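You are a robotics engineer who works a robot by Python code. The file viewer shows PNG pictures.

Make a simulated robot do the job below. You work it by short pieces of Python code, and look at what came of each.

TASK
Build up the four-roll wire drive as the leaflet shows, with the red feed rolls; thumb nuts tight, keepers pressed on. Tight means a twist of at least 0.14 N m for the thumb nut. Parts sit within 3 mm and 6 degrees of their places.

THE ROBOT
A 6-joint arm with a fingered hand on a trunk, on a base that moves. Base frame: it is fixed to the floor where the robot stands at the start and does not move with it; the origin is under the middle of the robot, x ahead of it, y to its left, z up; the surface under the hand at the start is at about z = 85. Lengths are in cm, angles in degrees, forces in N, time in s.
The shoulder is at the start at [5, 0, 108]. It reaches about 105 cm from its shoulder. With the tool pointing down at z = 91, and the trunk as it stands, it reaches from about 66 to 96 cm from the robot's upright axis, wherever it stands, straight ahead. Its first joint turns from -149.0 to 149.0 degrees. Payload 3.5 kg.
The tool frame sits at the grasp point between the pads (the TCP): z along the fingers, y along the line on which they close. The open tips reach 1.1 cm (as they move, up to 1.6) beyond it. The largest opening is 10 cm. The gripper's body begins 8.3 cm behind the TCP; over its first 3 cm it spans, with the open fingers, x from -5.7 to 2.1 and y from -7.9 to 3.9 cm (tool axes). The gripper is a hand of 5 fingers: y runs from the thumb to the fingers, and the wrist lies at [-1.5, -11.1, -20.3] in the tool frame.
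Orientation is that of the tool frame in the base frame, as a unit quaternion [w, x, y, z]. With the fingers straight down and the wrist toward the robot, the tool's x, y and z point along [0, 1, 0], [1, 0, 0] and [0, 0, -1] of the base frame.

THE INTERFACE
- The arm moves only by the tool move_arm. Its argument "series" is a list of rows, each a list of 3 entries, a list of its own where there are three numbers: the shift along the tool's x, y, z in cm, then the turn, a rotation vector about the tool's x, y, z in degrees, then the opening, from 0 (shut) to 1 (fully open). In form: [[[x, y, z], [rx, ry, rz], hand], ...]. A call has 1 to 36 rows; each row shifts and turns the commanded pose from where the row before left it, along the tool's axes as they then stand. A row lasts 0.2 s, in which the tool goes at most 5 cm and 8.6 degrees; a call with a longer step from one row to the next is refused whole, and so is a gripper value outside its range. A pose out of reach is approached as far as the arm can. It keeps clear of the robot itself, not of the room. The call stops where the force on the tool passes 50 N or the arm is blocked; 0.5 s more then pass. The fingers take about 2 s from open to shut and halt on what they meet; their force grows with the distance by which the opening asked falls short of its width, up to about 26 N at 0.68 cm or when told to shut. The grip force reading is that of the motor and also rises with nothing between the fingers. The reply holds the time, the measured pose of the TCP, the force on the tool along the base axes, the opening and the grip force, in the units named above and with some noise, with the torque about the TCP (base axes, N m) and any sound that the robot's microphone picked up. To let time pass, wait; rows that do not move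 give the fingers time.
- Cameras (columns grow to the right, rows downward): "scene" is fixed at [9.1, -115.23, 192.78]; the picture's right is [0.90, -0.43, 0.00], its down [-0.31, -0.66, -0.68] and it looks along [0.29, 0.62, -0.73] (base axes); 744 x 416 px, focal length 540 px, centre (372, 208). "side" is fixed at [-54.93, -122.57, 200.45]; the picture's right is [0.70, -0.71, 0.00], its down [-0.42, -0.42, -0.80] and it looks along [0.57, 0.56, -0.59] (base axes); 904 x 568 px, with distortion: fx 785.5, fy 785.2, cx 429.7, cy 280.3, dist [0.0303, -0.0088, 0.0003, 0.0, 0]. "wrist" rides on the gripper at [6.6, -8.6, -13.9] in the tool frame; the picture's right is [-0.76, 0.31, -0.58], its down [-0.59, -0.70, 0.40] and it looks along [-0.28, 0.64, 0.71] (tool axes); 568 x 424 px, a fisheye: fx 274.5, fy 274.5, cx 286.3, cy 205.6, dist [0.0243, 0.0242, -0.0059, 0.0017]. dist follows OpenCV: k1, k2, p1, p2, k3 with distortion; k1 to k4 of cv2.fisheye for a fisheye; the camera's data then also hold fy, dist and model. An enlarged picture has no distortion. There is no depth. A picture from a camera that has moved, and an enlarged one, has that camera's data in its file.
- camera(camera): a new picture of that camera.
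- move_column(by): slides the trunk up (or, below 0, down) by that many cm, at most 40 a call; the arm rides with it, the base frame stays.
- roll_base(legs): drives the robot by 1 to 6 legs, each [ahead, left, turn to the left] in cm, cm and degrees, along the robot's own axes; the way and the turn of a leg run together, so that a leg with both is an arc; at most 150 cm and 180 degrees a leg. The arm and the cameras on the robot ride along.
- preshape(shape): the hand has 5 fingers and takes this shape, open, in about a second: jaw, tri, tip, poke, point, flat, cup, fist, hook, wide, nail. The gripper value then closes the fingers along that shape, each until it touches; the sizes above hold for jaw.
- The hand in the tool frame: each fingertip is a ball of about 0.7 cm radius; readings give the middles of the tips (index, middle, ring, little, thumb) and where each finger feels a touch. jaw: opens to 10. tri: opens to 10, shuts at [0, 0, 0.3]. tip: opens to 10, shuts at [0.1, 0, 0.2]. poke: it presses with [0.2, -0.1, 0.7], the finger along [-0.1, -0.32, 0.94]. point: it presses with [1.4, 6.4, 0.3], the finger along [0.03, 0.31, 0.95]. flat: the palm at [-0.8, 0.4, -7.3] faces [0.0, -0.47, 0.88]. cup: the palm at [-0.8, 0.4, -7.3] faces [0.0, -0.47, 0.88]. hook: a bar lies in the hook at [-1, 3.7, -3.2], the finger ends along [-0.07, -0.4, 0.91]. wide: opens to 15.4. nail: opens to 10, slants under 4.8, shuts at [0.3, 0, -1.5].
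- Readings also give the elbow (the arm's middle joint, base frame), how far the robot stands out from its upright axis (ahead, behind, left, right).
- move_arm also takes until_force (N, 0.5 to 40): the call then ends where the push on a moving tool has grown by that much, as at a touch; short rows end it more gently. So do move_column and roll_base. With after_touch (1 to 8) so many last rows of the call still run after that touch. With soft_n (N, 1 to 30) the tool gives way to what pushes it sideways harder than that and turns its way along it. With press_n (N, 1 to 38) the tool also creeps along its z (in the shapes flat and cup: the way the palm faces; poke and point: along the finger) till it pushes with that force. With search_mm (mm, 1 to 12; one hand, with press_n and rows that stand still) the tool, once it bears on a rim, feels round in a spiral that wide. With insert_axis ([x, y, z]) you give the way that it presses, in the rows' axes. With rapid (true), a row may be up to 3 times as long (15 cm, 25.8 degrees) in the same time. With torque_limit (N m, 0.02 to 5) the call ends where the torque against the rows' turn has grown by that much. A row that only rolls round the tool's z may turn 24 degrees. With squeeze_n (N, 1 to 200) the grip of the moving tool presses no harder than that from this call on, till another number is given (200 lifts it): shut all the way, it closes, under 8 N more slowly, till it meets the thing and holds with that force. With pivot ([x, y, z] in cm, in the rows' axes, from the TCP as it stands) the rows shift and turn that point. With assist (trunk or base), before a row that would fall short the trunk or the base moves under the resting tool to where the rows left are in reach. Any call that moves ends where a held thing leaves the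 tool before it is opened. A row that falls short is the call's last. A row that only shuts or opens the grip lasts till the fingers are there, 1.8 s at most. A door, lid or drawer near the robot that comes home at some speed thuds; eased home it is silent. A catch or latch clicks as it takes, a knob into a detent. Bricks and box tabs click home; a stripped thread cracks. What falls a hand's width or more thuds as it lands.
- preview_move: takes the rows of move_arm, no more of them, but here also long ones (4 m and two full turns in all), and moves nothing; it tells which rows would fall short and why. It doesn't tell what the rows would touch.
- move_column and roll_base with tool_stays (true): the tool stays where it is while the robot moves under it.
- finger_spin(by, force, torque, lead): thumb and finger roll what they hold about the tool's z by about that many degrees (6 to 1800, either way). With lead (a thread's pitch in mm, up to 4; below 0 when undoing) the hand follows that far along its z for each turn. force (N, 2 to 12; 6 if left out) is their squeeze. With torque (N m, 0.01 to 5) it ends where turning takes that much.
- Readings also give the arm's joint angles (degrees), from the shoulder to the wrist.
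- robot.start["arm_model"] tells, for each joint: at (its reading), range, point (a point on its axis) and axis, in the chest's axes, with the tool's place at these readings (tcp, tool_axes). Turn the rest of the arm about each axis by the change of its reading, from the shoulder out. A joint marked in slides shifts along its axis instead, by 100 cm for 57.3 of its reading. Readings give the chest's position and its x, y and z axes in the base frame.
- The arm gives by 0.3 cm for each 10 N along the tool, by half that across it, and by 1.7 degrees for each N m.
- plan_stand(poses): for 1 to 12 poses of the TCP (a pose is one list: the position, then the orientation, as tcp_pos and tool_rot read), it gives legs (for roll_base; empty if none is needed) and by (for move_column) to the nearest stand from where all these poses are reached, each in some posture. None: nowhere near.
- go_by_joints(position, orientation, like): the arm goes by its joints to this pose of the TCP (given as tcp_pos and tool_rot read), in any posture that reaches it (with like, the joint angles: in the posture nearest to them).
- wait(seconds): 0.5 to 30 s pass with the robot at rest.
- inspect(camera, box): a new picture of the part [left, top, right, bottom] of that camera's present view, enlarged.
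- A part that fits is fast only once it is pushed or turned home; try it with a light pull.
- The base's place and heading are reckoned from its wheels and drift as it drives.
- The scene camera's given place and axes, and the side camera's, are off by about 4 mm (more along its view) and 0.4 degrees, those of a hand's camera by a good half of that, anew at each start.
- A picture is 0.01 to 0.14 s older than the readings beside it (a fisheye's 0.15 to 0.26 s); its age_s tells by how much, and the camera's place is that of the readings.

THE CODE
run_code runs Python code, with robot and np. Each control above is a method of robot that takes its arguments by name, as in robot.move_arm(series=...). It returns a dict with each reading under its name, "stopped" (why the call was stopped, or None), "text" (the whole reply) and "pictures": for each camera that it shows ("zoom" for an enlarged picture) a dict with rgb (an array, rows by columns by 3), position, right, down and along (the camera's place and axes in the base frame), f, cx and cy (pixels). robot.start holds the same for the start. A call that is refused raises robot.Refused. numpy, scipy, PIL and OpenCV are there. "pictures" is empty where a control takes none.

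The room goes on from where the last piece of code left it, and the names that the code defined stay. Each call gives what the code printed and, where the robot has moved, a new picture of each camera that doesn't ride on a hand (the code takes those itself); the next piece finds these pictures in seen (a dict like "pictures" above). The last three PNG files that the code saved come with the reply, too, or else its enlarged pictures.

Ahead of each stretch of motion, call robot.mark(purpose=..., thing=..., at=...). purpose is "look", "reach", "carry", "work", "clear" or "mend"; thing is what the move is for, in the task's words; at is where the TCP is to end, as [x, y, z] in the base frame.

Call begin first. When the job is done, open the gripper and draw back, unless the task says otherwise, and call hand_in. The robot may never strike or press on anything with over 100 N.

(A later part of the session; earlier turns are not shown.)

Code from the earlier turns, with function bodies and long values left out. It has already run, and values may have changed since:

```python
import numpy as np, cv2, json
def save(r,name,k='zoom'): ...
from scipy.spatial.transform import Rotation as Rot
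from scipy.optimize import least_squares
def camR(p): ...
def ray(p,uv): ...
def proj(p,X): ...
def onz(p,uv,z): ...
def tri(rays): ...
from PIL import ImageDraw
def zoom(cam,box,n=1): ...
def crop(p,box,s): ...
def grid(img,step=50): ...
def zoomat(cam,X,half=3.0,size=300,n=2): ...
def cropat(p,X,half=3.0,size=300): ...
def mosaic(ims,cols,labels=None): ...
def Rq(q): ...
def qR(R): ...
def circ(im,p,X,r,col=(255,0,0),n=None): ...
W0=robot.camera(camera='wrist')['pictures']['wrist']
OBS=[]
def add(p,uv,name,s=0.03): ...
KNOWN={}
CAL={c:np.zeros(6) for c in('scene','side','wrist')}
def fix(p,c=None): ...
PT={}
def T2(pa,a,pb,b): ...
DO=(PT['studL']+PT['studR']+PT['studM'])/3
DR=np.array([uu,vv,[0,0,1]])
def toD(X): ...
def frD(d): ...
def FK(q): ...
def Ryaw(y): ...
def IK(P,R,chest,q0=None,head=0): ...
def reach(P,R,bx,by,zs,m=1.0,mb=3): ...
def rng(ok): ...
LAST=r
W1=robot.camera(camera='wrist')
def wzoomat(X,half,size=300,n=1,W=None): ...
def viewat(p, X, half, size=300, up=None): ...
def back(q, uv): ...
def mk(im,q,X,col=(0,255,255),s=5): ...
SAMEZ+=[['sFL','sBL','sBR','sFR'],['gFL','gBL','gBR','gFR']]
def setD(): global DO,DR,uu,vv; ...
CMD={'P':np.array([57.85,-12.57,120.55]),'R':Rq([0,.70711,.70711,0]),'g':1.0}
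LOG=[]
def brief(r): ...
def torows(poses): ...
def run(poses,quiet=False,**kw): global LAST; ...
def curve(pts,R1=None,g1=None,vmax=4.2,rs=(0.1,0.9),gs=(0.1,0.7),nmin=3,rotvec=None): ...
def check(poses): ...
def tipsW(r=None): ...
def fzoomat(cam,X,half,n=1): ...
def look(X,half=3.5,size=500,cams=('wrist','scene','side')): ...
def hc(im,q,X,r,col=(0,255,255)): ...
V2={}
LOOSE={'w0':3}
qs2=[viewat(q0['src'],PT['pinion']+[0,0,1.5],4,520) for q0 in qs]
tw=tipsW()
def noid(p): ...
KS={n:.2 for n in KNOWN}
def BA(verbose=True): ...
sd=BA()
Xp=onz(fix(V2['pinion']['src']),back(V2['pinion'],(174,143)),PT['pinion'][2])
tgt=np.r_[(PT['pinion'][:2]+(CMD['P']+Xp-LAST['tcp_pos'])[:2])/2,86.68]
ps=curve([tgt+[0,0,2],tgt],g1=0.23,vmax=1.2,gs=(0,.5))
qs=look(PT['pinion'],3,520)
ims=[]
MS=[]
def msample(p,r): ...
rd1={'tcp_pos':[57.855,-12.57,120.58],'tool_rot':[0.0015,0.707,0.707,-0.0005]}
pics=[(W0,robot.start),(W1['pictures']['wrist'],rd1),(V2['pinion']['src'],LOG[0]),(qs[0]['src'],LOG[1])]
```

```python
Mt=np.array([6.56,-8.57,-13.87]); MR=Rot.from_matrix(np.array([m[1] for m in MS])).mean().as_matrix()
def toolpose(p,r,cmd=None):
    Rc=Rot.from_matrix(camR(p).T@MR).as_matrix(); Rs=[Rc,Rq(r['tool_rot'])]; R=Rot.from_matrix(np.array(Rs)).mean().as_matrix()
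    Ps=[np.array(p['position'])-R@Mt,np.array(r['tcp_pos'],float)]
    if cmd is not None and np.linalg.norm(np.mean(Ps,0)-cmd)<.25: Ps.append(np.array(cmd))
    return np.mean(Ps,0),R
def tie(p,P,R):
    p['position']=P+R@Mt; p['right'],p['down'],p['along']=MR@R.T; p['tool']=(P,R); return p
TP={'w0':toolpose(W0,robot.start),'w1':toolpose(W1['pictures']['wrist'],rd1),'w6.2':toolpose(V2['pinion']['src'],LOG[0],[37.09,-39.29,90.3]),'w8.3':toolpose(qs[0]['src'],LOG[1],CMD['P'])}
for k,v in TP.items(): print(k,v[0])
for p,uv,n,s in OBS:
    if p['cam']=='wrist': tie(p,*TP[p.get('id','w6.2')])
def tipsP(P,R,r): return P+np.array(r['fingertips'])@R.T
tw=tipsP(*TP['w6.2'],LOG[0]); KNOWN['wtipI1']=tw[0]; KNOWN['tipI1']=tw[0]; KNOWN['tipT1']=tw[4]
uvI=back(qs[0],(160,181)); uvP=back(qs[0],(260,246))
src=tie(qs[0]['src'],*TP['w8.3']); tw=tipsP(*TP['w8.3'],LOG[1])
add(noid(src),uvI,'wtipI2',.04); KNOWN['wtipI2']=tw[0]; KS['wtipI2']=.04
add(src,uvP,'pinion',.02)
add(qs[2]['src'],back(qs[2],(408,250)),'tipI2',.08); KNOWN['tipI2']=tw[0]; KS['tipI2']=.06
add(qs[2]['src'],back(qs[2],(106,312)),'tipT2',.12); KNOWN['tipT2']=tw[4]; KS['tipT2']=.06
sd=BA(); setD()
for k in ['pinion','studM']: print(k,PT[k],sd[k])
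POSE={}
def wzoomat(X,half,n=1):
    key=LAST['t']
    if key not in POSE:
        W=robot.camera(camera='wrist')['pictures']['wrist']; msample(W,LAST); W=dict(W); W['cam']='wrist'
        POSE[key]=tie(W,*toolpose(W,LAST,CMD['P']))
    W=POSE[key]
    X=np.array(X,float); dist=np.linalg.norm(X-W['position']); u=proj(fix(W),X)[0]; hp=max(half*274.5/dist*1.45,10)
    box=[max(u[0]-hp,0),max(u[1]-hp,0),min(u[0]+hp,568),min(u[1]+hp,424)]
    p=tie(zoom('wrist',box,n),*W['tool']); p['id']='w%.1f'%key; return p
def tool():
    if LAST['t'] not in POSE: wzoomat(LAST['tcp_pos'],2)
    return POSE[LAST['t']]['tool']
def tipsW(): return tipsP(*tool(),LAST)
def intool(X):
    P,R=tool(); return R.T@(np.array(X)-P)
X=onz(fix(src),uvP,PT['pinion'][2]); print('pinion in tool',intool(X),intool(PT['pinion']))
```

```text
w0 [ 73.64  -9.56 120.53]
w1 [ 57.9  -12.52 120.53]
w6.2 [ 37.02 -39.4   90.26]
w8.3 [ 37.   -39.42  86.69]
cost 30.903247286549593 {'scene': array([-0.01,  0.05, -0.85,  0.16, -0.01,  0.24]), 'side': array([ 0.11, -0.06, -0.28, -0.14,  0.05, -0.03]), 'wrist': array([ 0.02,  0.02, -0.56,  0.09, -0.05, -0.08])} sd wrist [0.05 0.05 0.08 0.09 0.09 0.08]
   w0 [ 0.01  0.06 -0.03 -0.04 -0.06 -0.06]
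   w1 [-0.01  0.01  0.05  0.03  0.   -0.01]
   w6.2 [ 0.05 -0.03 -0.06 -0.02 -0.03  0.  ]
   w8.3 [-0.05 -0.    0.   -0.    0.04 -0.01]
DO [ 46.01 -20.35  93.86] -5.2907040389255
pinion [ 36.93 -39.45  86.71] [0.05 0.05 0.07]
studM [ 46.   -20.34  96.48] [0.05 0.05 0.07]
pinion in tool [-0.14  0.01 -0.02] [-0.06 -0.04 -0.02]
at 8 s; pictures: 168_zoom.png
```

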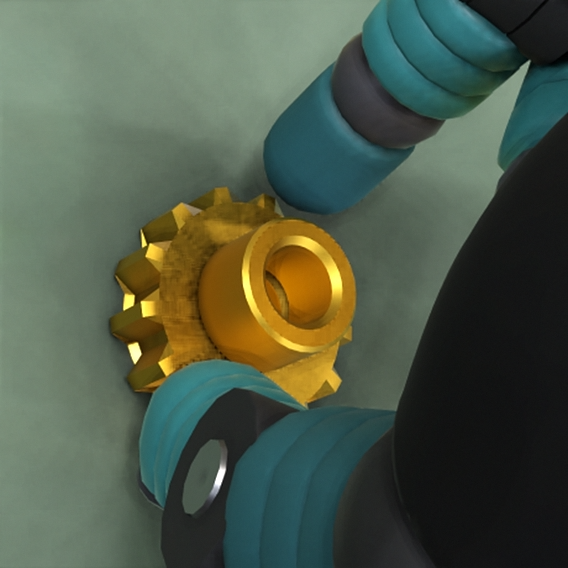

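```python
P=CMD['P']+CMD['R']@[-0.08,0,-0.02]
r=run([(P,CMD['R'],0.23),(P,CMD['R'],0.0)],squeeze_n=12); print(r['text'])
def show(qs,fn=None,tips=True,name='a.png'):
    ims=[]
    for q in qs:
        im=grid(q['rgb'])
        if fn: fn(im,q)
        if tips:
            for t in tipsW()[[0,4]]: circ(im,q,t,.7)
        ims.append(im)
    mosaic(ims,min(3,len(ims))).save(name)
qs=look(PT['pinion'],2.5,600,('wrist','side'))
show(qs,lambda im,q:(mk(im,q,PT['pinion']),hc(im,q,PT['pinion'],.72)))
```

```text
t=9.5 tcp_pos=[36.98, -39.41, 86.73] force=[-0.1, 0.6, 1.2] ft_torque=[0.03, 0.03, -0.02] gripper_width=2.14 gripper_force=5.9 | err [0.01 0.05 0.03] [-0.14 -0.21  0.  ] | tips [0.08, 1.4, 0.27] [-0.02, -1.19, 0.28] | q [40.7, 88.8, 0.0, 0.7, 8.3, -52.3, -13.6] chestz 108.03 {'touch': [[-0.01, 1.03, 0.35], None, None, None, [0.1, -0.7, 0.36]], "joints allow a turn about the tool's z of": [130.0, -120.0]}
t: 9.5
tcp_pos: [36.98, -39.41, 86.73]
tool_rot: [0.002, 0.866, 0.5, 0.001]
force: [-0.1, 0.6, 1.2]
ft_torque: [0.03, 0.03, -0.02]
gripper_width: 2.14
gripper_force: 5.9
shape: tip
fingertips: [[0.08, 1.4, 0.27], [-0.97, -1.23, -3.26], [-2.4, -1.76, -4.22], [-3.26, -1.72, -4.94], [-0.02, -1.19, 0.28]]
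touch: [[-0.01, 1.03, 0.35], -, -, -, [0.1, -0.7, 0.36]]
joint angles: [40.7, 88.8, 0.0, 0.7, 8.3, -52.3, -13.6]
elbow: [19.06, -28.52, 107.38]
joints allow a turn about the tool's z of: [130.0, -120.0]
trunk travel left (down, up): [-57.5, 13.5]
robot x, y, heading: [-15.72, -2.78, -0.1]
stands out: [56.9, 34.7, 31.0, 42.9]
chest position: [-15.94, -2.95, 108.03]
chest axes: [[1.0, -0.0009, 0.001], [0.0009, 1.0, 0.0001], [-0.001, -0.0001, 1.0]]
at 9 s; pictures: scene, side, a.png
```

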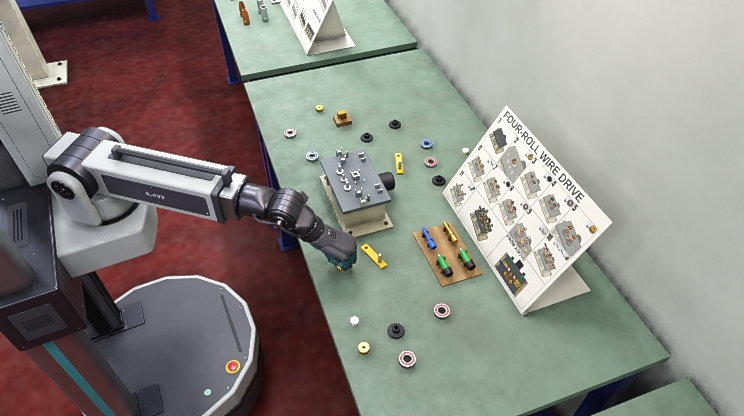

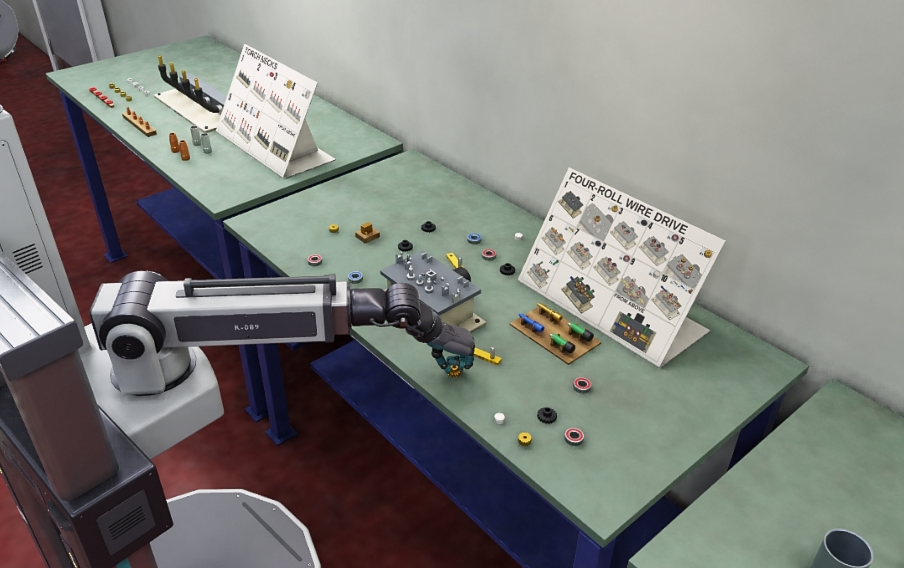

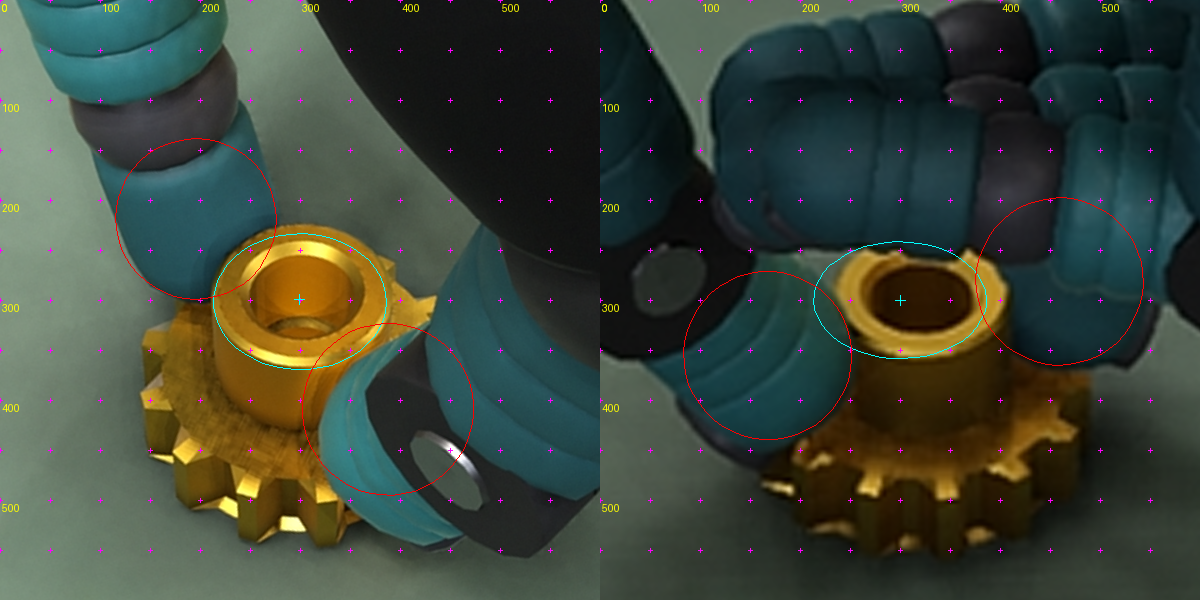

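```python
def carry(tgt,R1=None,top=None,up=None,down=None,g1=None,**k):
    P0=CMD['P']; tgt=np.array(tgt,float)
    top=top or max(P0[2],tgt[2])+6
    a=np.r_[P0[:2],top if up is None else P0[2]+up]; b=np.r_[tgt[:2],top if down is None else tgt[2]+down]
    a0=(P0+a)/2; b0=(tgt+b)/2
    return curve([a0,a,b,b0,tgt],R1,g1,**k)
tgt=np.r_[PT['studM'][:2]-(CMD['R']@[0,0.12,0])[:2],98.7]
ps=carry(tgt,top=104.5,vmax=3.6)
print(np.array([p[0] for p in ps]),check(ps))
robot.mark(purpose='carry',thing='brass pinion onto the middle stud',at=[46.0,-20.3,96.4])
r=run(ps)
qs=look(PT['studM']+[0,0,1.0],3,600,('wrist','side'))
show(qs,lambda im,q:(mk(im,q,PT['studM'])))
```

```text
[[ 36.97 -39.46  87.15]
 [ 36.97 -39.46  88.51]
 [ 36.97 -39.44  90.77]
 [ 37.01 -39.35  93.9 ]
 [ 37.17 -39.01  97.27]
 [ 37.67 -37.96 100.43]
 [ 38.73 -35.68 102.64]
 [ 40.08 -32.77 103.7 ]
 [ 41.5  -29.72 104.14]
 [ 42.93 -26.65 104.17]
 [ 44.35 -23.6  103.8 ]
 [ 45.55 -21.03 102.58]
 [ 45.88 -20.32 100.51]
 [ 45.9  -20.28  99.15]
 [ 45.9  -20.28  98.7 ]] True
t=12.8 tcp_pos=[46.08, -20.06, 98.81] force=[-0.2, 0.7, 0.3] ft_torque=[0.03, -0.02, 0.04] gripper_width=0.69 gripper_force=12.1 | err [0.18 0.22 0.11] [-0.14 -0.21  0.  ] | tips [0.13, 1.16, 0.28] [0.09, -1.15, 0.26] | q [15.6, 102.8, 0.0, 0.8, -9.4, -66.7, 15.4] chestz 108.03 {'touch': [[0.08, 0.83, 0.32], None, None, None, [0.16, -0.67, 0.3]], "joints allow a turn about the tool's z of": [90.0, -70.0]}
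at 13 s; pictures: scene, side, a.png
```

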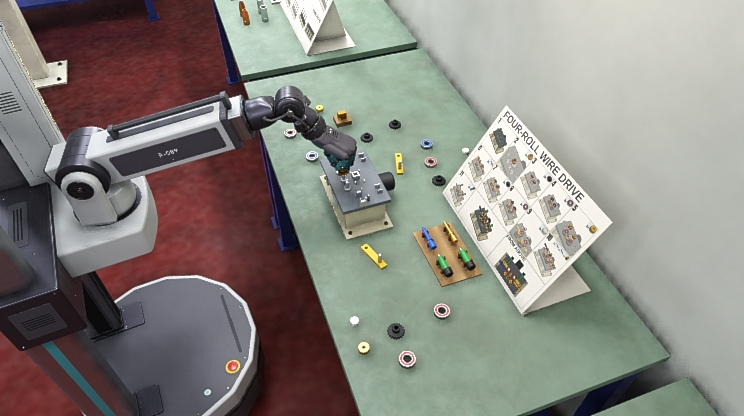

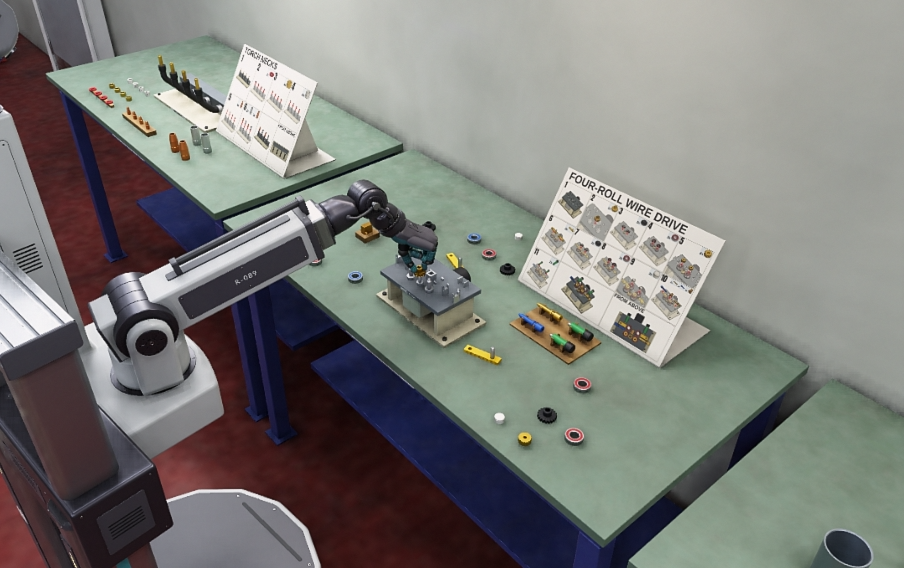

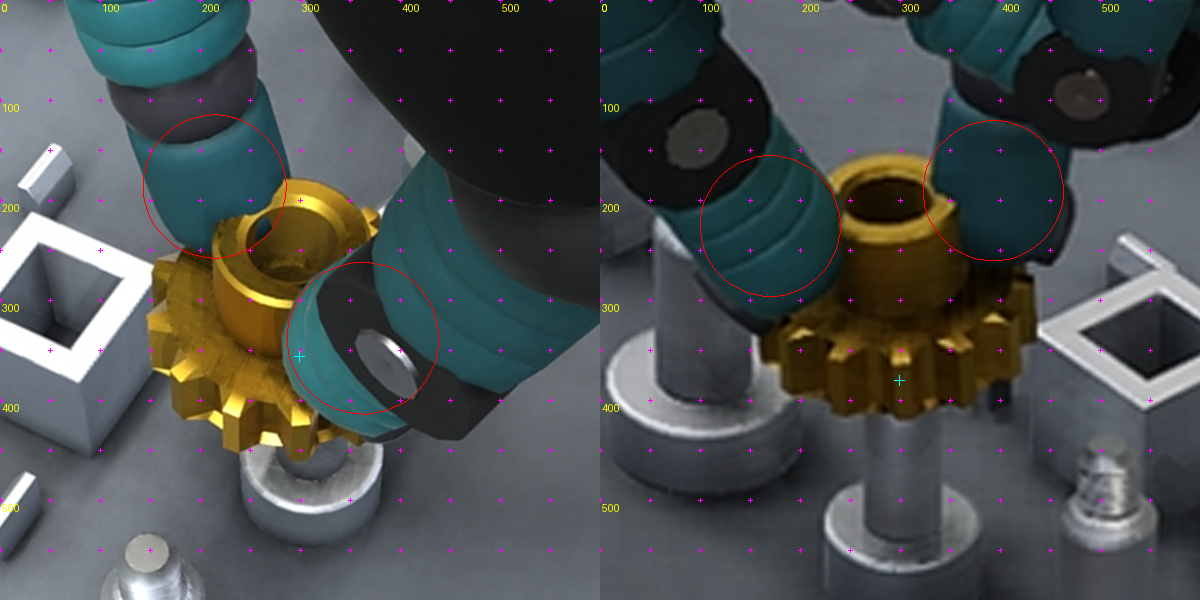

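```python
qs=look(PT['studM']+[0,0,0.9],2.3,700)
show(qs[:2],None,False,'a.png'); show(qs[2:],None,False,'b.png')
print(tool()[0],CMD['P'])
```

```text
[ 45.96 -20.15  98.73] [ 45.9  -20.28  98.7 ]
at 13 s; pictures: a.png, b.png
```

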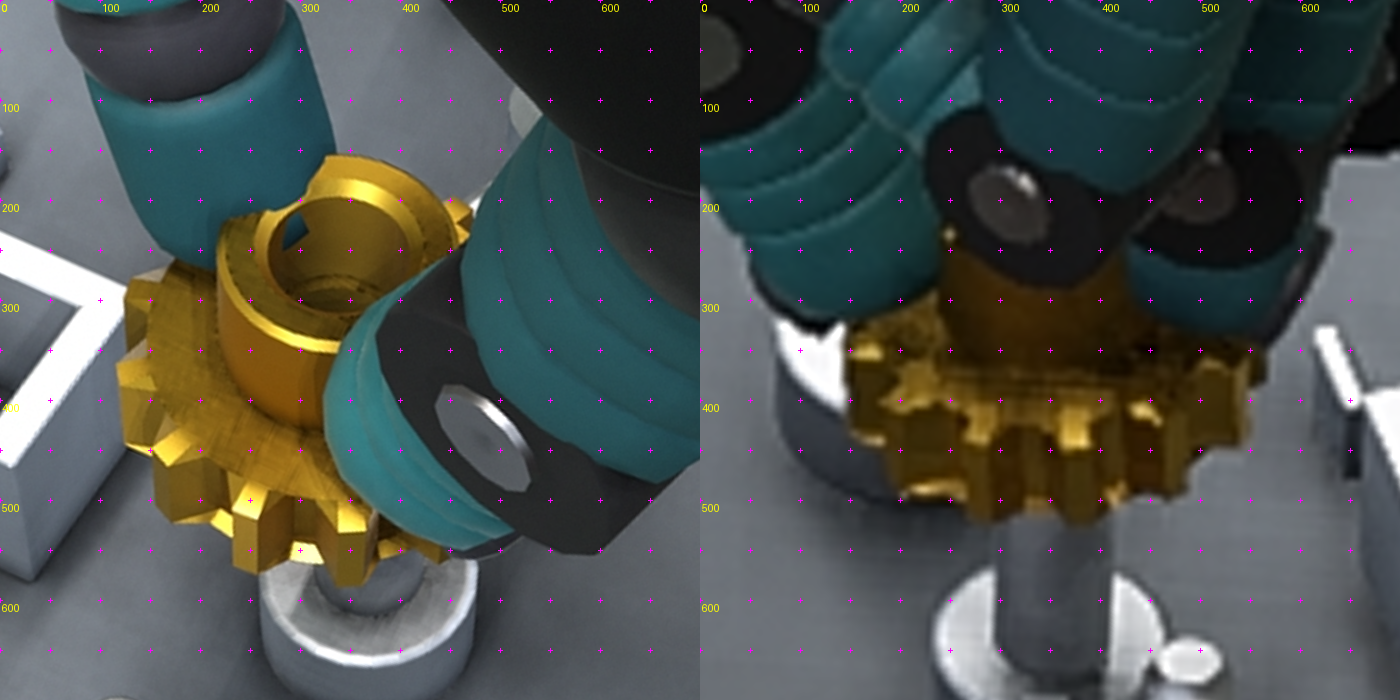

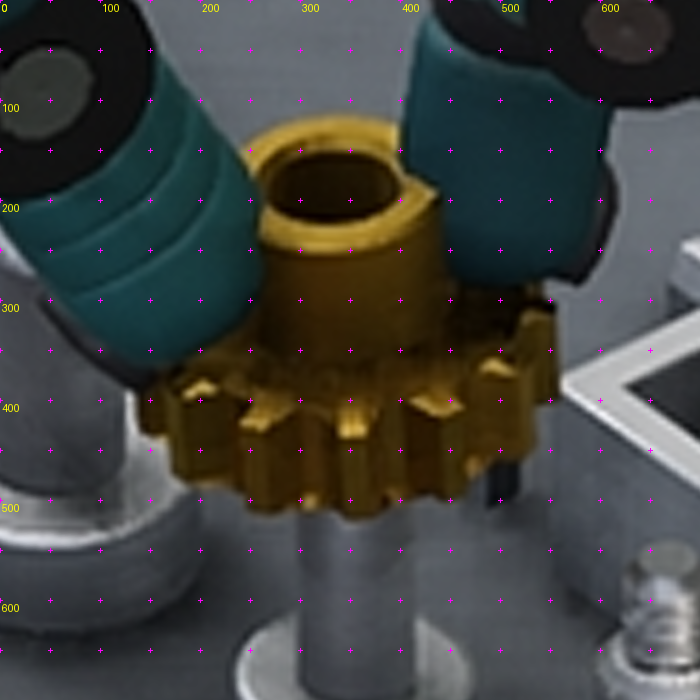

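```python
TH=np.linspace(0,2*np.pi,241)
def axisR(t): return Rot.from_rotvec(np.radians([t[0],t[1],0])).as_matrix()
def cpts(C,R,r,h): return C+(np.c_[r*np.cos(TH),r*np.sin(TH),np.full(len(TH),h)])@R.T
def pproj(q,X):
    c=(np.atleast_2d(X)-q['position'])@camR(q).T; return np.c_[c[:,0]/c[:,2]*q['f']+q['cx'],c[:,1]/c[:,2]*q['f']+q['cy']]
def dpoly(U,uv):
    uv=np.atleast_2d(np.array(uv,float)); a=U[:-1];d=U[1:]-a; w=uv[:,None]-a[None]
    t=np.clip((w*d).sum(2)/np.maximum((d*d).sum(1),1e-9),0,1); e=w-t[...,None]*d; n=np.linalg.norm(e,axis=2); j=n.argmin(1); i=np.arange(len(uv))
    return n[i,j]*np.sign(d[j,0]*e[i,j,1]-d[j,1]*e[i,j,0]) if len(U)>2 else n[i,j]
def fitpart(C0,obs,world=(),tilt_sd=10,z_sd=.3):
    # obs: (q,r,h,pts) on the part; world: (q,centre,r,pts) fixed level circles (r=0: a point)
    C0=np.array(C0,float)
    def res(x):
        R=axisR(x[3:5]); out=[]
        for q,r,h,pts in obs:
            s=np.linalg.norm(C0-q['position'])/q['f']; sh=x[5:8] if q['src']['cam']=='wrist' else 0
            if r==0: out+=list((pproj(q,x[:3]-sh+R[:,2]*h)[0]-pts[0])*s/.02)
            else: out+=list(dpoly(pproj(q,cpts(x[:3]-sh,R,r,h)),pts)*s/.025)
        for q,c,r,pts in world:
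            s=np.linalg.norm(C0-q['position'])/q['f']; sh=x[5:8] if q['src']['cam']=='wrist' else 0
            if r==0: out+=list((pproj(q,np.array(c)-sh)[0]-pts[0])*s/.02)
            else: out+=list(dpoly(pproj(q,cpts(np.array(c)-sh,np.eye(3),r,0)),pts)*s/.025)
        return np.r_[out,x[5:8]/.08,x[3:5]/tilt_sd,(x[2]-C0[2])/z_sd]
    s=least_squares(res,np.r_[C0,np.zeros(5)],loss='soft_l1',diff_step=None,x_scale=[.1,.1,.1,1,1,.1,.1,.1]); x=s.x
    sd=np.sqrt(np.diag(np.linalg.inv(s.jac.T@s.jac)))
    print('bottom',x[:3],'D',toD(x[:3]),'tilt',x[3:5],'wrist shift',x[5:8],'sd',sd[:5],'rms',np.sqrt(np.mean(s.fun**2)).round(2))
    return x
def drawpart(x,circles):
    def fn(im,q):
        d=ImageDraw.Draw(im); sh=x[5:8] if q['src']['cam']=='wrist' else 0
        for r,h in circles: d.line([tuple(v) for v in pproj(q,cpts(x[:3]-sh,axisR(x[3:5]),r,h))],fill=(0,255,255))
        for c,r in DCIRC: d.line([tuple(v) for v in pproj(q,cpts(frD(c)-sh,np.eye(3),r,0))],fill=(255,0,0))
    return fn
DCIRC=[((0,0,.8),.78),((-3.2,0,.8),.98),((3.2,0,.8),.98),((-3.2,0,3.63),.2),((3.2,0,3.63),.2),((0,0,2.62),.25)]
w,s_,d_=qs
x=fitpart(PT['studM']+[0,0,.5],[(w,.72,1.66,[(218,255),(235,305),(270,335),(320,351)]),(w,.66,1.73,[(345,156),(400,173),(445,215)]),(w,.52,1.73,[(254,240),(330,177),(380,186),(420,222)]),
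 (w,1.4,.7,[(122,365),(164,463),(245,518),(352,532),(130,280)]),(w,1.4,0,[(128,446),(166,515),(245,571),(349,586)]),
 (s_,1.4,.7,[(377,448),(277,444),(450,424),(190,410),(165,358)]),(s_,1.4,0,[(382,525),(282,520),(468,497),(195,492),(538,444)]),
 (d_,1.4,.7,[(353,436),(255,430),(447,413),(195,396),(505,373)]),(d_,1.4,0,[(360,519),(262,514),(452,495),(187,481),(520,460),(150,434)]),(d_,.43,1.65,[(268,188),(330,153),(335,221),(398,185)])],
 [(w,frD([0,0,.77]),.8,[(261,585),(290,642),(375,669),(455,635),(478,580)])])
show(qs,drawpart(x,[(.72,1.66),(1.4,.7),(1.4,0),(.45,0)]),False)
```

```text
bottom [ 46.17 -20.2   96.89] D [-0.17  0.14  3.03] tilt [-2.85 -3.37] wrist shift [ 0.17 -0.13 -0.32] sd [0.03 0.03 0.02 0.91 0.99] rms 1.22
at 13 s; pictures: none, as the robot has not moved
```

View /workdir/runs/start0/a.png

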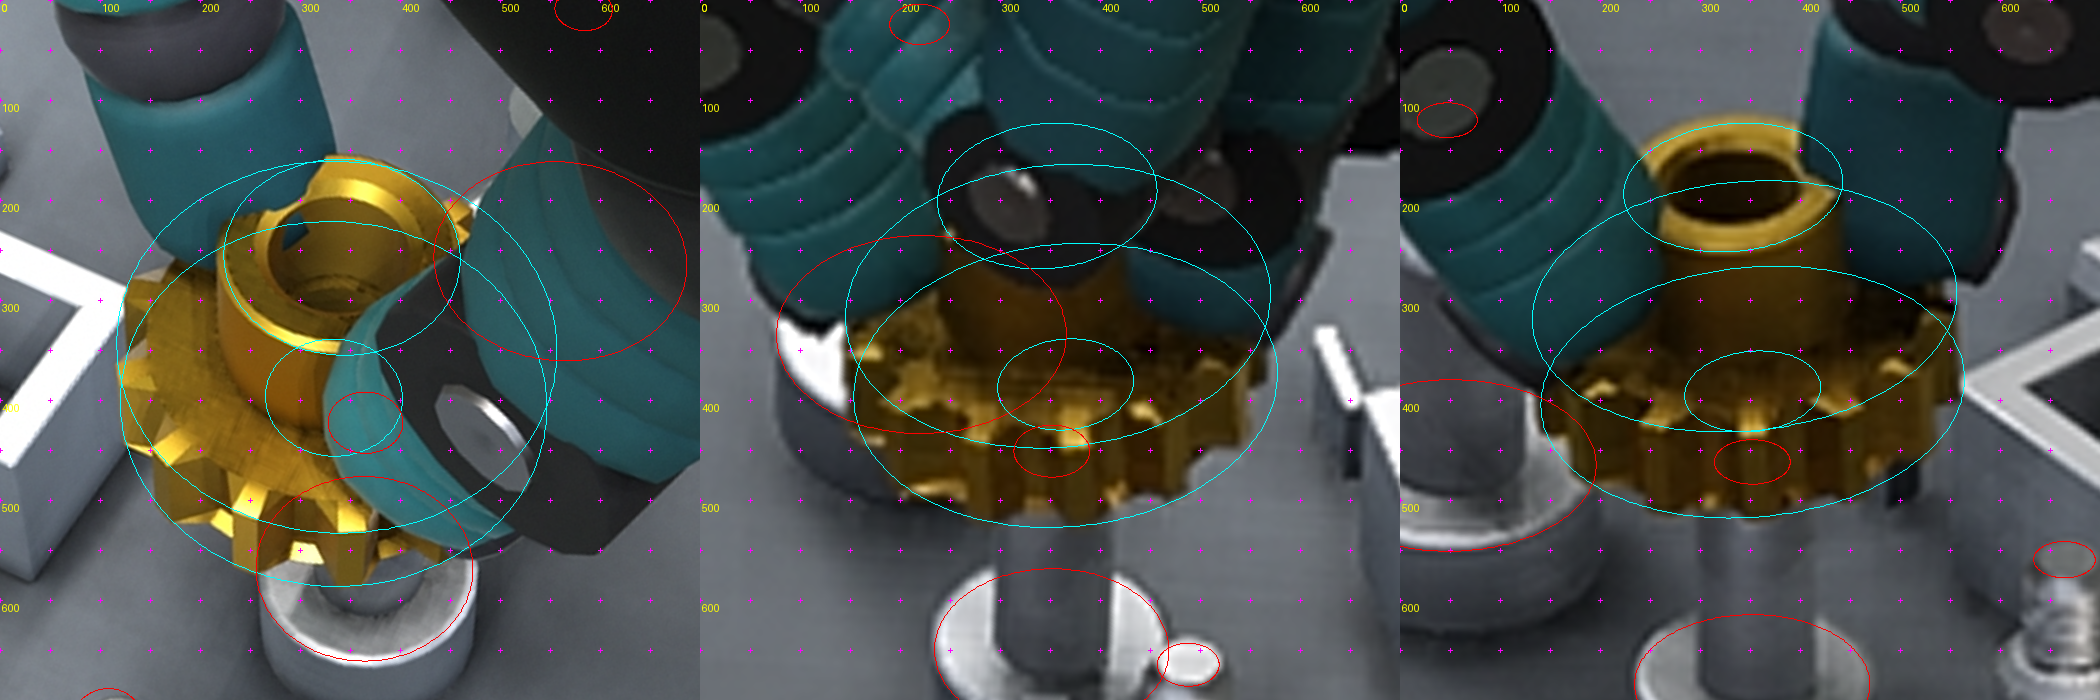

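```python
def feat(keys,half=1.0,size=260,name='a.png',cols=5,P=None):
    V={};ims=[]
    for k in keys:
        X=PT[k]; p=wzoomat(X,half); q=viewat(p,X,half,size); V[k]=q
        im=grid(q['rgb']); mk(im,q,X); ims.append(im)
    mosaic(ims,cols,list(keys)).save(name); return V
V3=feat(['studL','pivL','sFL','sBL','sBR','pFL','pBL','pBR','gearB','blue1'],1.0,300)
print(LAST['t'])
```

```text
12.8
at 13 s; pictures: a.png
```

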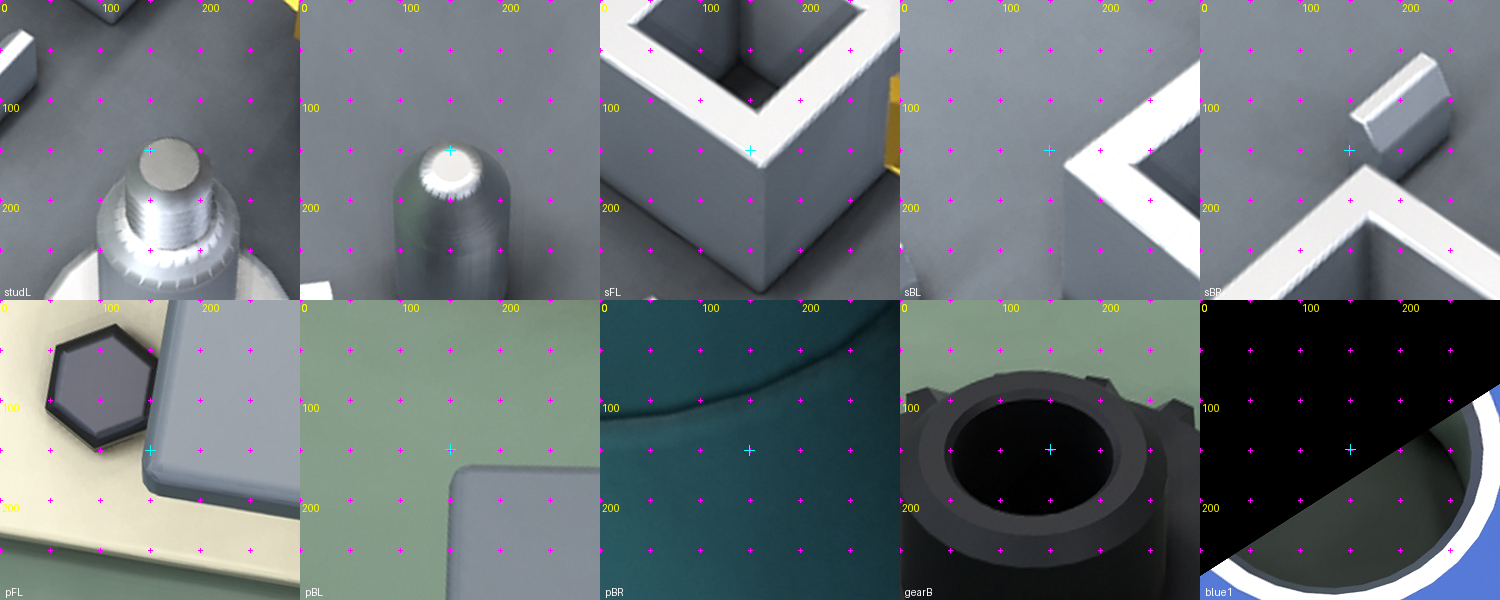

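```python
def addV(V,d,s=.015):
    for k,uv in d.items(): add(V[k]['src'],back(V[k],uv),k,s)
addV(V3,{'studL':(169,164),'pivL':(151,167),'sFL':(162,165),'sBL':(165,164),'sBR':(166,165),'gearB':(132,152)})
addV(V3,{'pFL':(151,183),'pBL':(158,171)},.04)
add(noid(w['src']),back(w,(232,162)),'wtipI3',.06); KNOWN['wtipI3']=tipsW()[0]; KS['wtipI3']=.04
old=[dict(q) for q in qs]
OBS.pop()
sd=BA(); setD()
def refresh(q):
    # same pixels, camera pose updated with the present calibration
    pf=fix(q['src']); n=dict(q); Rv=camR(q)@q['Rsrc'].T@camR(pf) if 'Rsrc' in q else camR(q)
    n['position']=pf['position']; n['right'],n['down'],n['along']=Rv; return n
w,s_,d_=[refresh(q) for q in qs]
x=fitpart(PT['studM']+[0,0,.5],[(w,.72,1.66,[(218,255),(235,305),(270,335),(320,351)]),(w,.66,1.73,[(345,156),(400,173),(445,215)]),(w,.52,1.73,[(254,240),(330,177),(380,186),(420,222)]),
 (w,1.4,.7,[(122,365),(164,463),(245,518),(352,532),(130,280)]),(w,1.4,0,[(128,446),(166,515),(245,571),(349,586)]),
 (s_,1.4,.7,[(377,448),(277,444),(450,424),(190,410),(165,358)]),(s_,1.4,0,[(382,525),(282,520),(468,497),(195,492),(538,444)]),
 (d_,1.4,.7,[(353,436),(255,430),(447,413),(195,396),(505,373)]),(d_,1.4,0,[(360,519),(262,514),(452,495),(187,481),(520,460),(150,434)]),(d_,.43,1.65,[(268,188),(330,153),(335,221),(398,185)])],
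 [(w,frD([0,0,.77]),.8,[(261,585),(290,642),(375,669),(455,635),(478,580)])])
print(PT['studM'])
```

```text
cost 36.43137802540252 {'scene': array([-0.  ,  0.08, -0.83,  0.15,  0.01,  0.26]), 'side': array([ 0.15, -0.03, -0.27, -0.15,  0.07, -0.02]), 'wrist': array([-0.  ,  0.01, -0.55,  0.1 , -0.1 , -0.04])} sd wrist [0.05 0.04 0.08 0.09 0.09 0.08]
   w0 [ 0.02  0.07 -0.06 -0.03  0.   -0.06]
   w1 [-0.01  0.03  0.02  0.02  0.06 -0.03]
   w12.8 [-0.02 -0.09  0.05 -0.03 -0.08  0.05]
   w6.2 [ 0.06 -0.02 -0.07 -0.01 -0.03 -0.02]
   w8.3 [-0.05  0.01 -0.    0.01  0.04 -0.01]
DO [ 45.98 -20.36  93.89] -5.2847937574279085
bottom [ 46.17 -20.23  96.87] D [-0.14  0.18  2.98] tilt [-2.73 -3.18] wrist shift [ 0.15 -0.17 -0.3 ] sd [0.03 0.03 0.02 0.93 1.01] rms 1.25
[ 45.97 -20.34  96.49]
at 13 s; pictures: none, as the robot has not moved
```

```python
def aligned(x,txy,level=True):
    P,R=tool(); dR=axisR(x[3:5]).T if level else np.eye(3)
    P1=np.r_[txy[:2],x[2]]+dR@(P-x[:3])
    return CMD['P']+(P1-P),dR@CMD['R']
def lower(P1,R1,dz,step=.4,first=.1,g=None):
    g=CMD['g'] if g is None else g
    mid=(CMD['P']+P1)/2; Rm_=Rot.from_rotvec(Rot.from_matrix(R1@CMD['R'].T).as_rotvec()/2).as_matrix()@CMD['R']
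    ps=[(mid-[0,0,first/2],Rm_,g),(P1-[0,0,first],R1,g)]; n=int(np.ceil((dz-first)/step))
    return ps+[(P1-[0,0,z],R1,g) for z in np.linspace(first,dz,n+1)[1:]]
P1,R1=aligned(x,PT['studM']); print(P1)
r=run(lower(P1,R1,x[2]-(DO[2]+.8)+.15,.35),until_force=4)
qs=look(PT['studM']+[0,0,-.8],2.6,600)
show(qs,drawpart(np.r_[frD([0,0,.8]),np.zeros(5)],[(.72,1.66),(1.4,.7),(1.4,0)]),False)
```

```text
[ 45.81 -20.47  98.71]
t=15.1 tcp_pos=[45.85, -20.4, 96.87] force=[2.4, 1.1, -1.4] ft_torque=[0.03, 0.0, 0.03] gripper_width=0.71 gripper_force=12.3 | err [0.04 0.07 0.49] [-0.14 -0.1  -0.1 ] | tips [0.13, 1.16, 0.28] [0.01, -1.11, 0.37] | q [16.6, 101.4, 0.0, 1.4, -7.1, -69.1, 14.3] chestz 108.03 {'stopped': "stopped in row 9: the force on the tool changed by as much as was asked; the commanded pose now lies on the row's line, as far along as the tool got", 'touch': [[0.16, 0.84, 0.3], None, None, None, [0.17, -0.58, 0.32]], "joints allow a turn about the tool's z of": [90.0, -70.0], 'stopped in row 9': "the force on the tool changed by as much as was asked; the commanded pose now lies on the row's line, as far along as the tool got"}
at 15 s; pictures: scene, side, a.png
```

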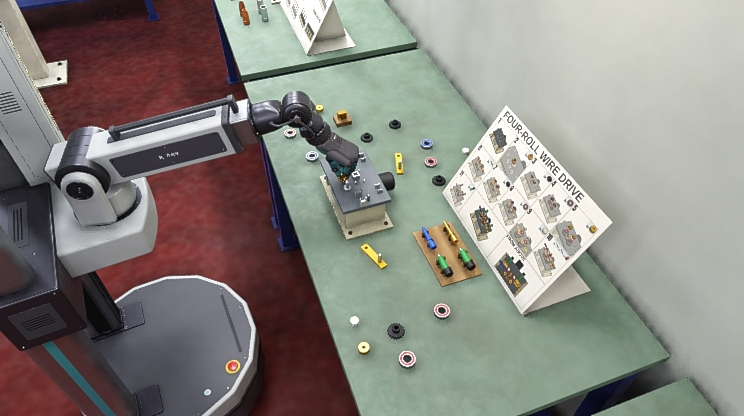

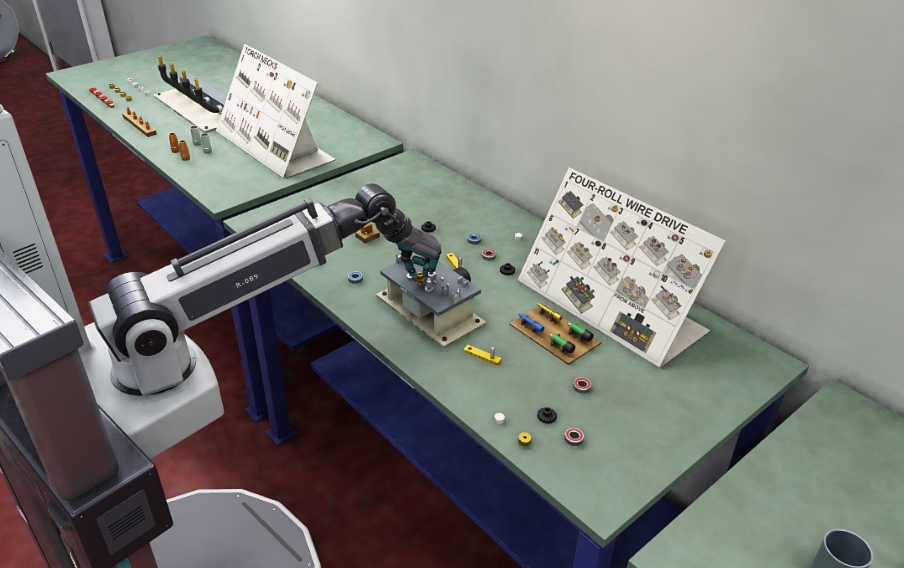

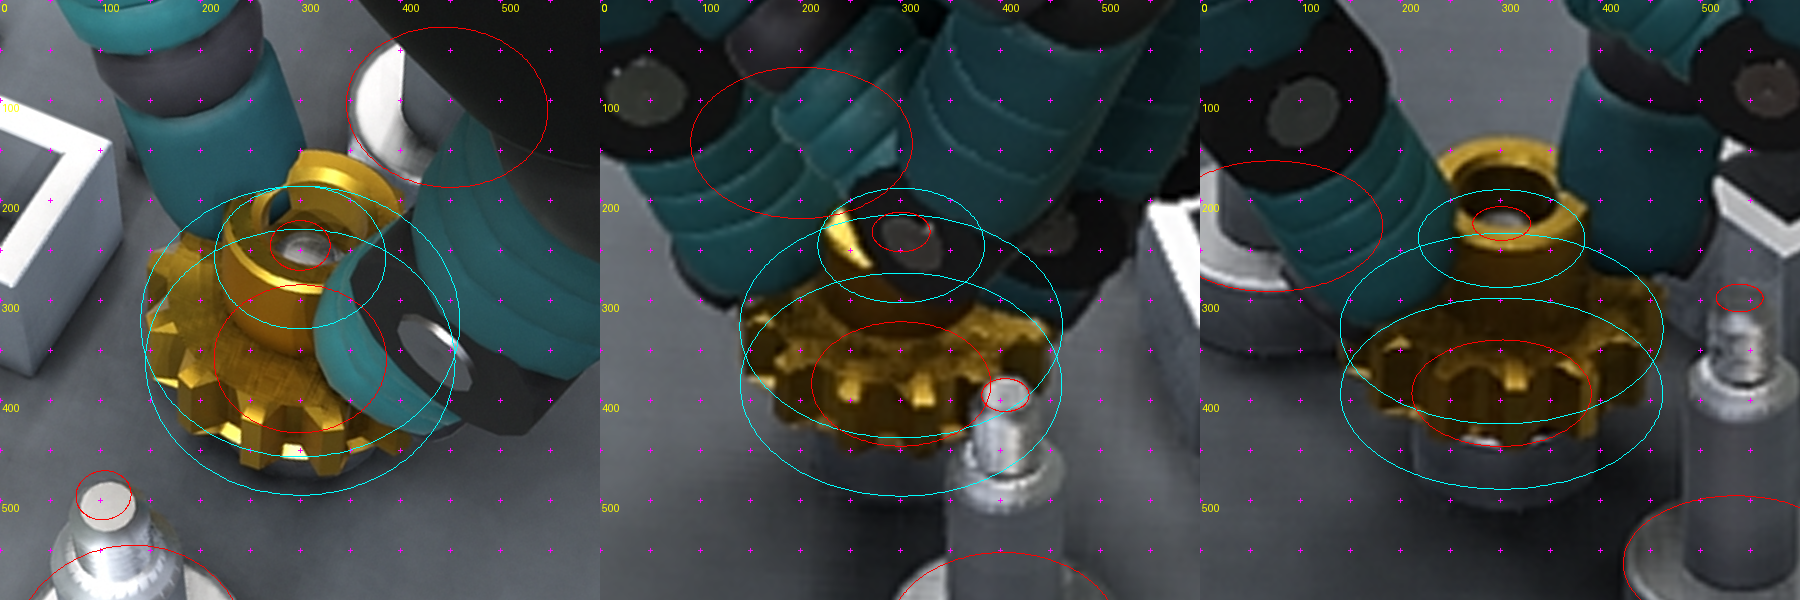

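```python
def brief(r):
    ks=['t','tcp_pos','force','ft_torque','gripper_width','gripper_force']
    Rr=Rq(r['tool_rot']); s=' '.join('%s=%s'%(k,r.get(k)) for k in ks)
    extra={k:v for k,v in r.items() if k not in ks+['text','pictures','tool_rot','shape','fingertips','joint angles','elbow','trunk travel left (down, up)','robot x, y, heading','stands out','chest position','chest axes'] and v is not None and not k.startswith('stopped in') and not k.startswith('joints allow')}
    print(s,'| err',(np.array(r['tcp_pos'])-CMD['P']).round(2),np.degrees(Rot.from_matrix(Rr@CMD['R'].T).as_rotvec()).round(2),'| tips',r['fingertips'][0],r['fingertips'][4],'| q',r['joint angles'],'chestz',r['chest position'][2],extra)
CMD['P']=tool()[0].copy()
robot.mark(purpose='clear',thing='brass pinion',at=list(map(float,CMD['P'].round(1))))
r=run([(CMD['P'],CMD['R'],0.23)])
qs=look(PT['studM']+[0,0,-.8],2.6,600)
show(qs,drawpart(np.r_[frD([0,0,.8]),np.zeros(5)],[(.72,1.66),(1.4,.7),(1.4,0)]),False)
```

```text
t=17.2 tcp_pos=[45.8, -20.58, 97.03] force=[0.2, -0.3, 0.6] ft_torque=[-0.01, 0.0, 0.02] gripper_width=2.54 gripper_force=0.0 | err [-0.04 -0.17  0.15] [-0.14 -0.1  -0.1 ] | tips [-0.05, 1.86, 0.36] [0.06, -1.84, 0.27] | q [16.7, 101.4, 0.0, 1.4, -7.0, -69.1, 14.2] chestz 108.03 {'mean force': [0.62, 0.16, 0.06]}
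at 17 s; pictures: scene, side, a.png
```

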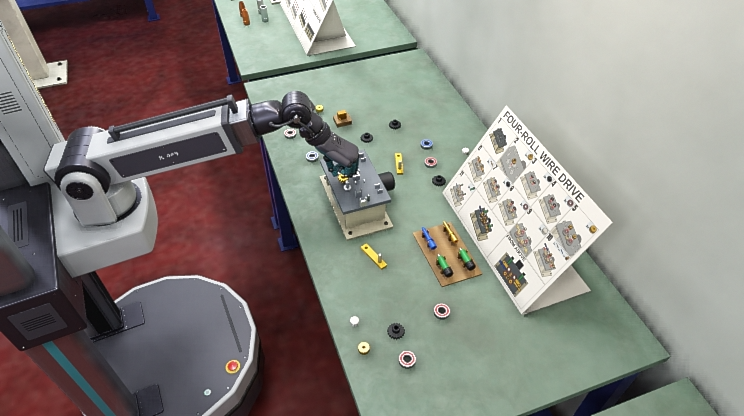

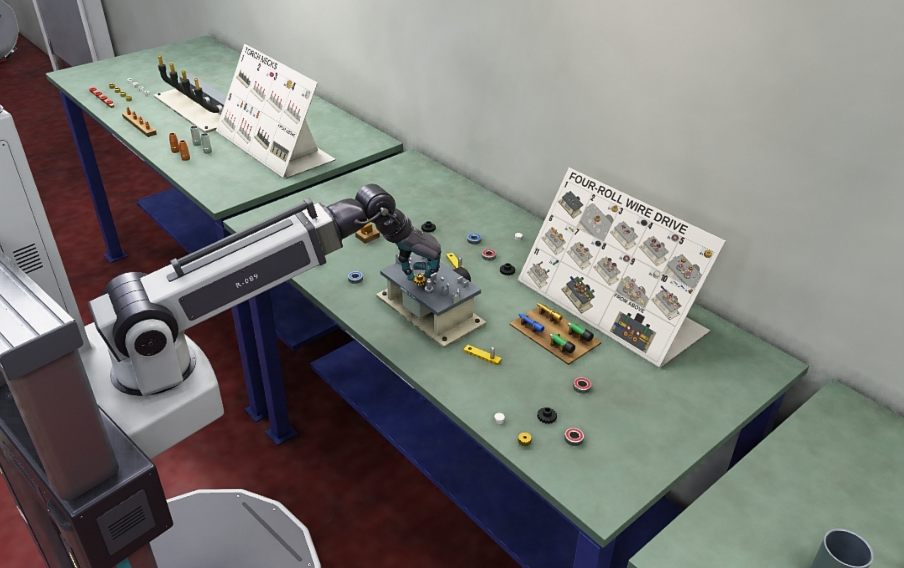

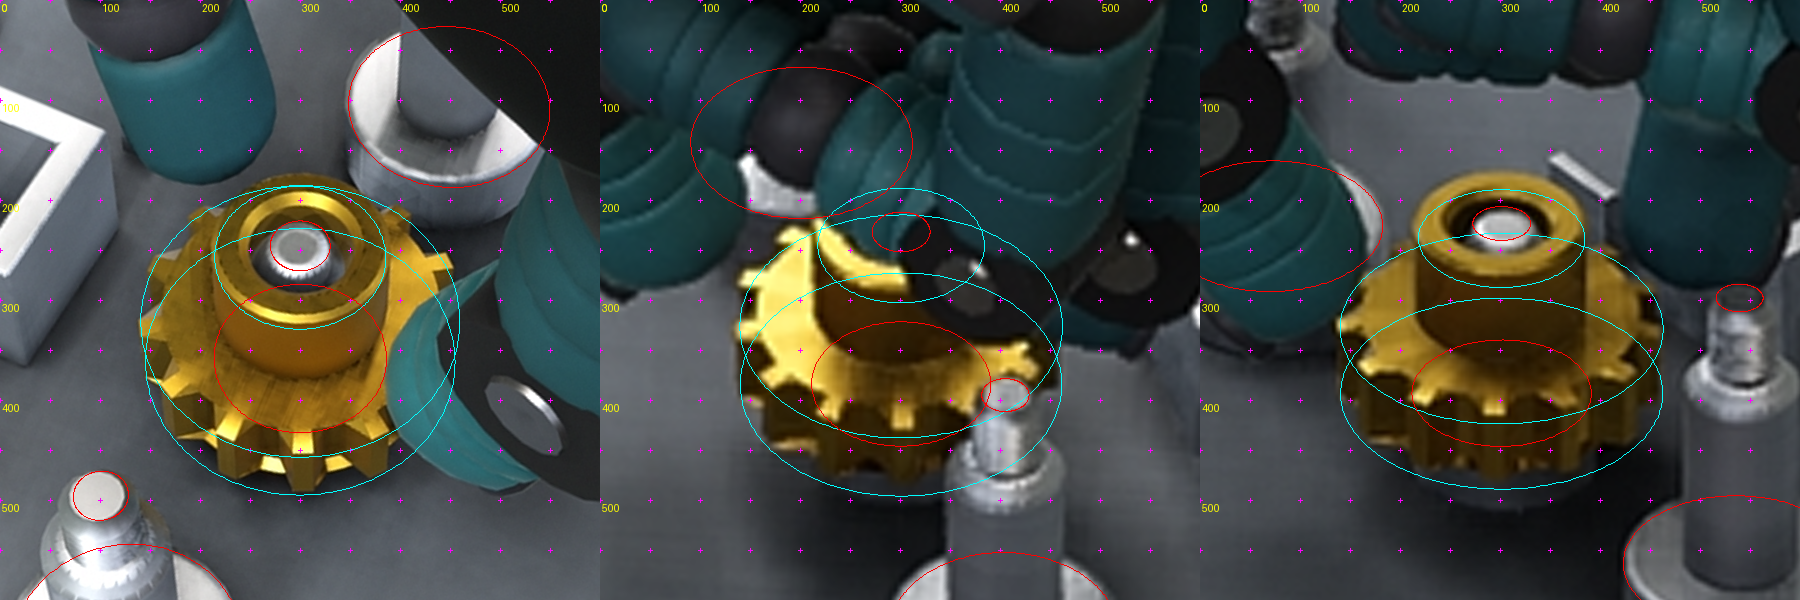

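```python
def topview(p,C,half,size=400,axes=None,gain=1):
    axes=DR if axes is None else axes; pf=fix(p) if 'cam' in p else p
    g=(np.arange(size)-size/2)*2*half/size; gx,gy=np.meshgrid(g,-g)
    X=np.array(C)+gx[...,None]*axes[0]+gy[...,None]*axes[1]
    u=pproj(pf,X.reshape(-1,3)).reshape(size,size,2).astype(np.float32)
    im=cv2.remap(p['rgb'],u[...,0],u[...,1],cv2.INTER_CUBIC)
    if gain!=1: im=(255*(im/255.)**(1/gain)).astype(np.uint8)
    return im
tv=topview(qs[0]['src'],frD([0,0,1.62]),2,500)
im=grid(tv); ImageDraw.Draw(im).ellipse([250-177,250-177,250+177,250+177],outline=(0,255,255))
robot.mark(purpose='reach',thing='black gear (step 3)',at=[63.4,2.6,86.9])
tgt=np.r_[PT['gearB'][:2],90.0]
ps=carry(tgt,Ryaw(-10),top=104.5,g1=0.29,rs=(.2,.85),gs=(.3,.6))
print(np.array([p[0] for p in ps]),check(ps))
r=run(ps)
q=look(PT['gearB']-[0,0,.5],2.5,500,('wrist',))[0]; qg=q
im2=grid((255*(q['rgb']/255.)**.6).astype(np.uint8)); mk(im2,q,PT['gearB']); hc(im2,q,PT['gearB'],.76)
im3=grid(topview(q['src'],PT['gearB']-[0,0,1.3],2.5,500,gain=1.8))
mosaic([im,im2,im3],3).save('a.png')
```

```text
[[ 45.84 -20.41  97.48]
 [ 45.88 -20.36  99.25]
 [ 46.51 -19.53 101.95]
 [ 48.69 -16.66 103.53]
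 [ 51.18 -13.39 104.05]
 [ 53.68 -10.09 104.18]
 [ 56.18  -6.79 104.01]
 [ 58.66  -3.52 103.46]
 [ 61.04  -0.4  102.18]
 [ 62.72   1.81  99.22]
 [ 63.19   2.44  95.32]
 [ 63.25   2.52  92.37]
 [ 63.26   2.53  90.59]
 [ 63.26   2.53  90.  ]] True
t=20.4 tcp_pos=[63.37, 2.43, 90.13] force=[-0.1, 0.6, 0.1] ft_torque=[0.0, -0.02, 0.03] gripper_width=3.15 gripper_force=0.2 | err [ 0.11 -0.1   0.13] [-0.26 -0.22  0.02] | tips [0.05, 2.1, 0.45] [-0.09, -2.22, 0.35] | q [-5.4, 92.2, 0.0, 8.7, -11.3, -56.5, 18.5] chestz 107.8 {}
at 20 s; pictures: scene, side, a.png
```

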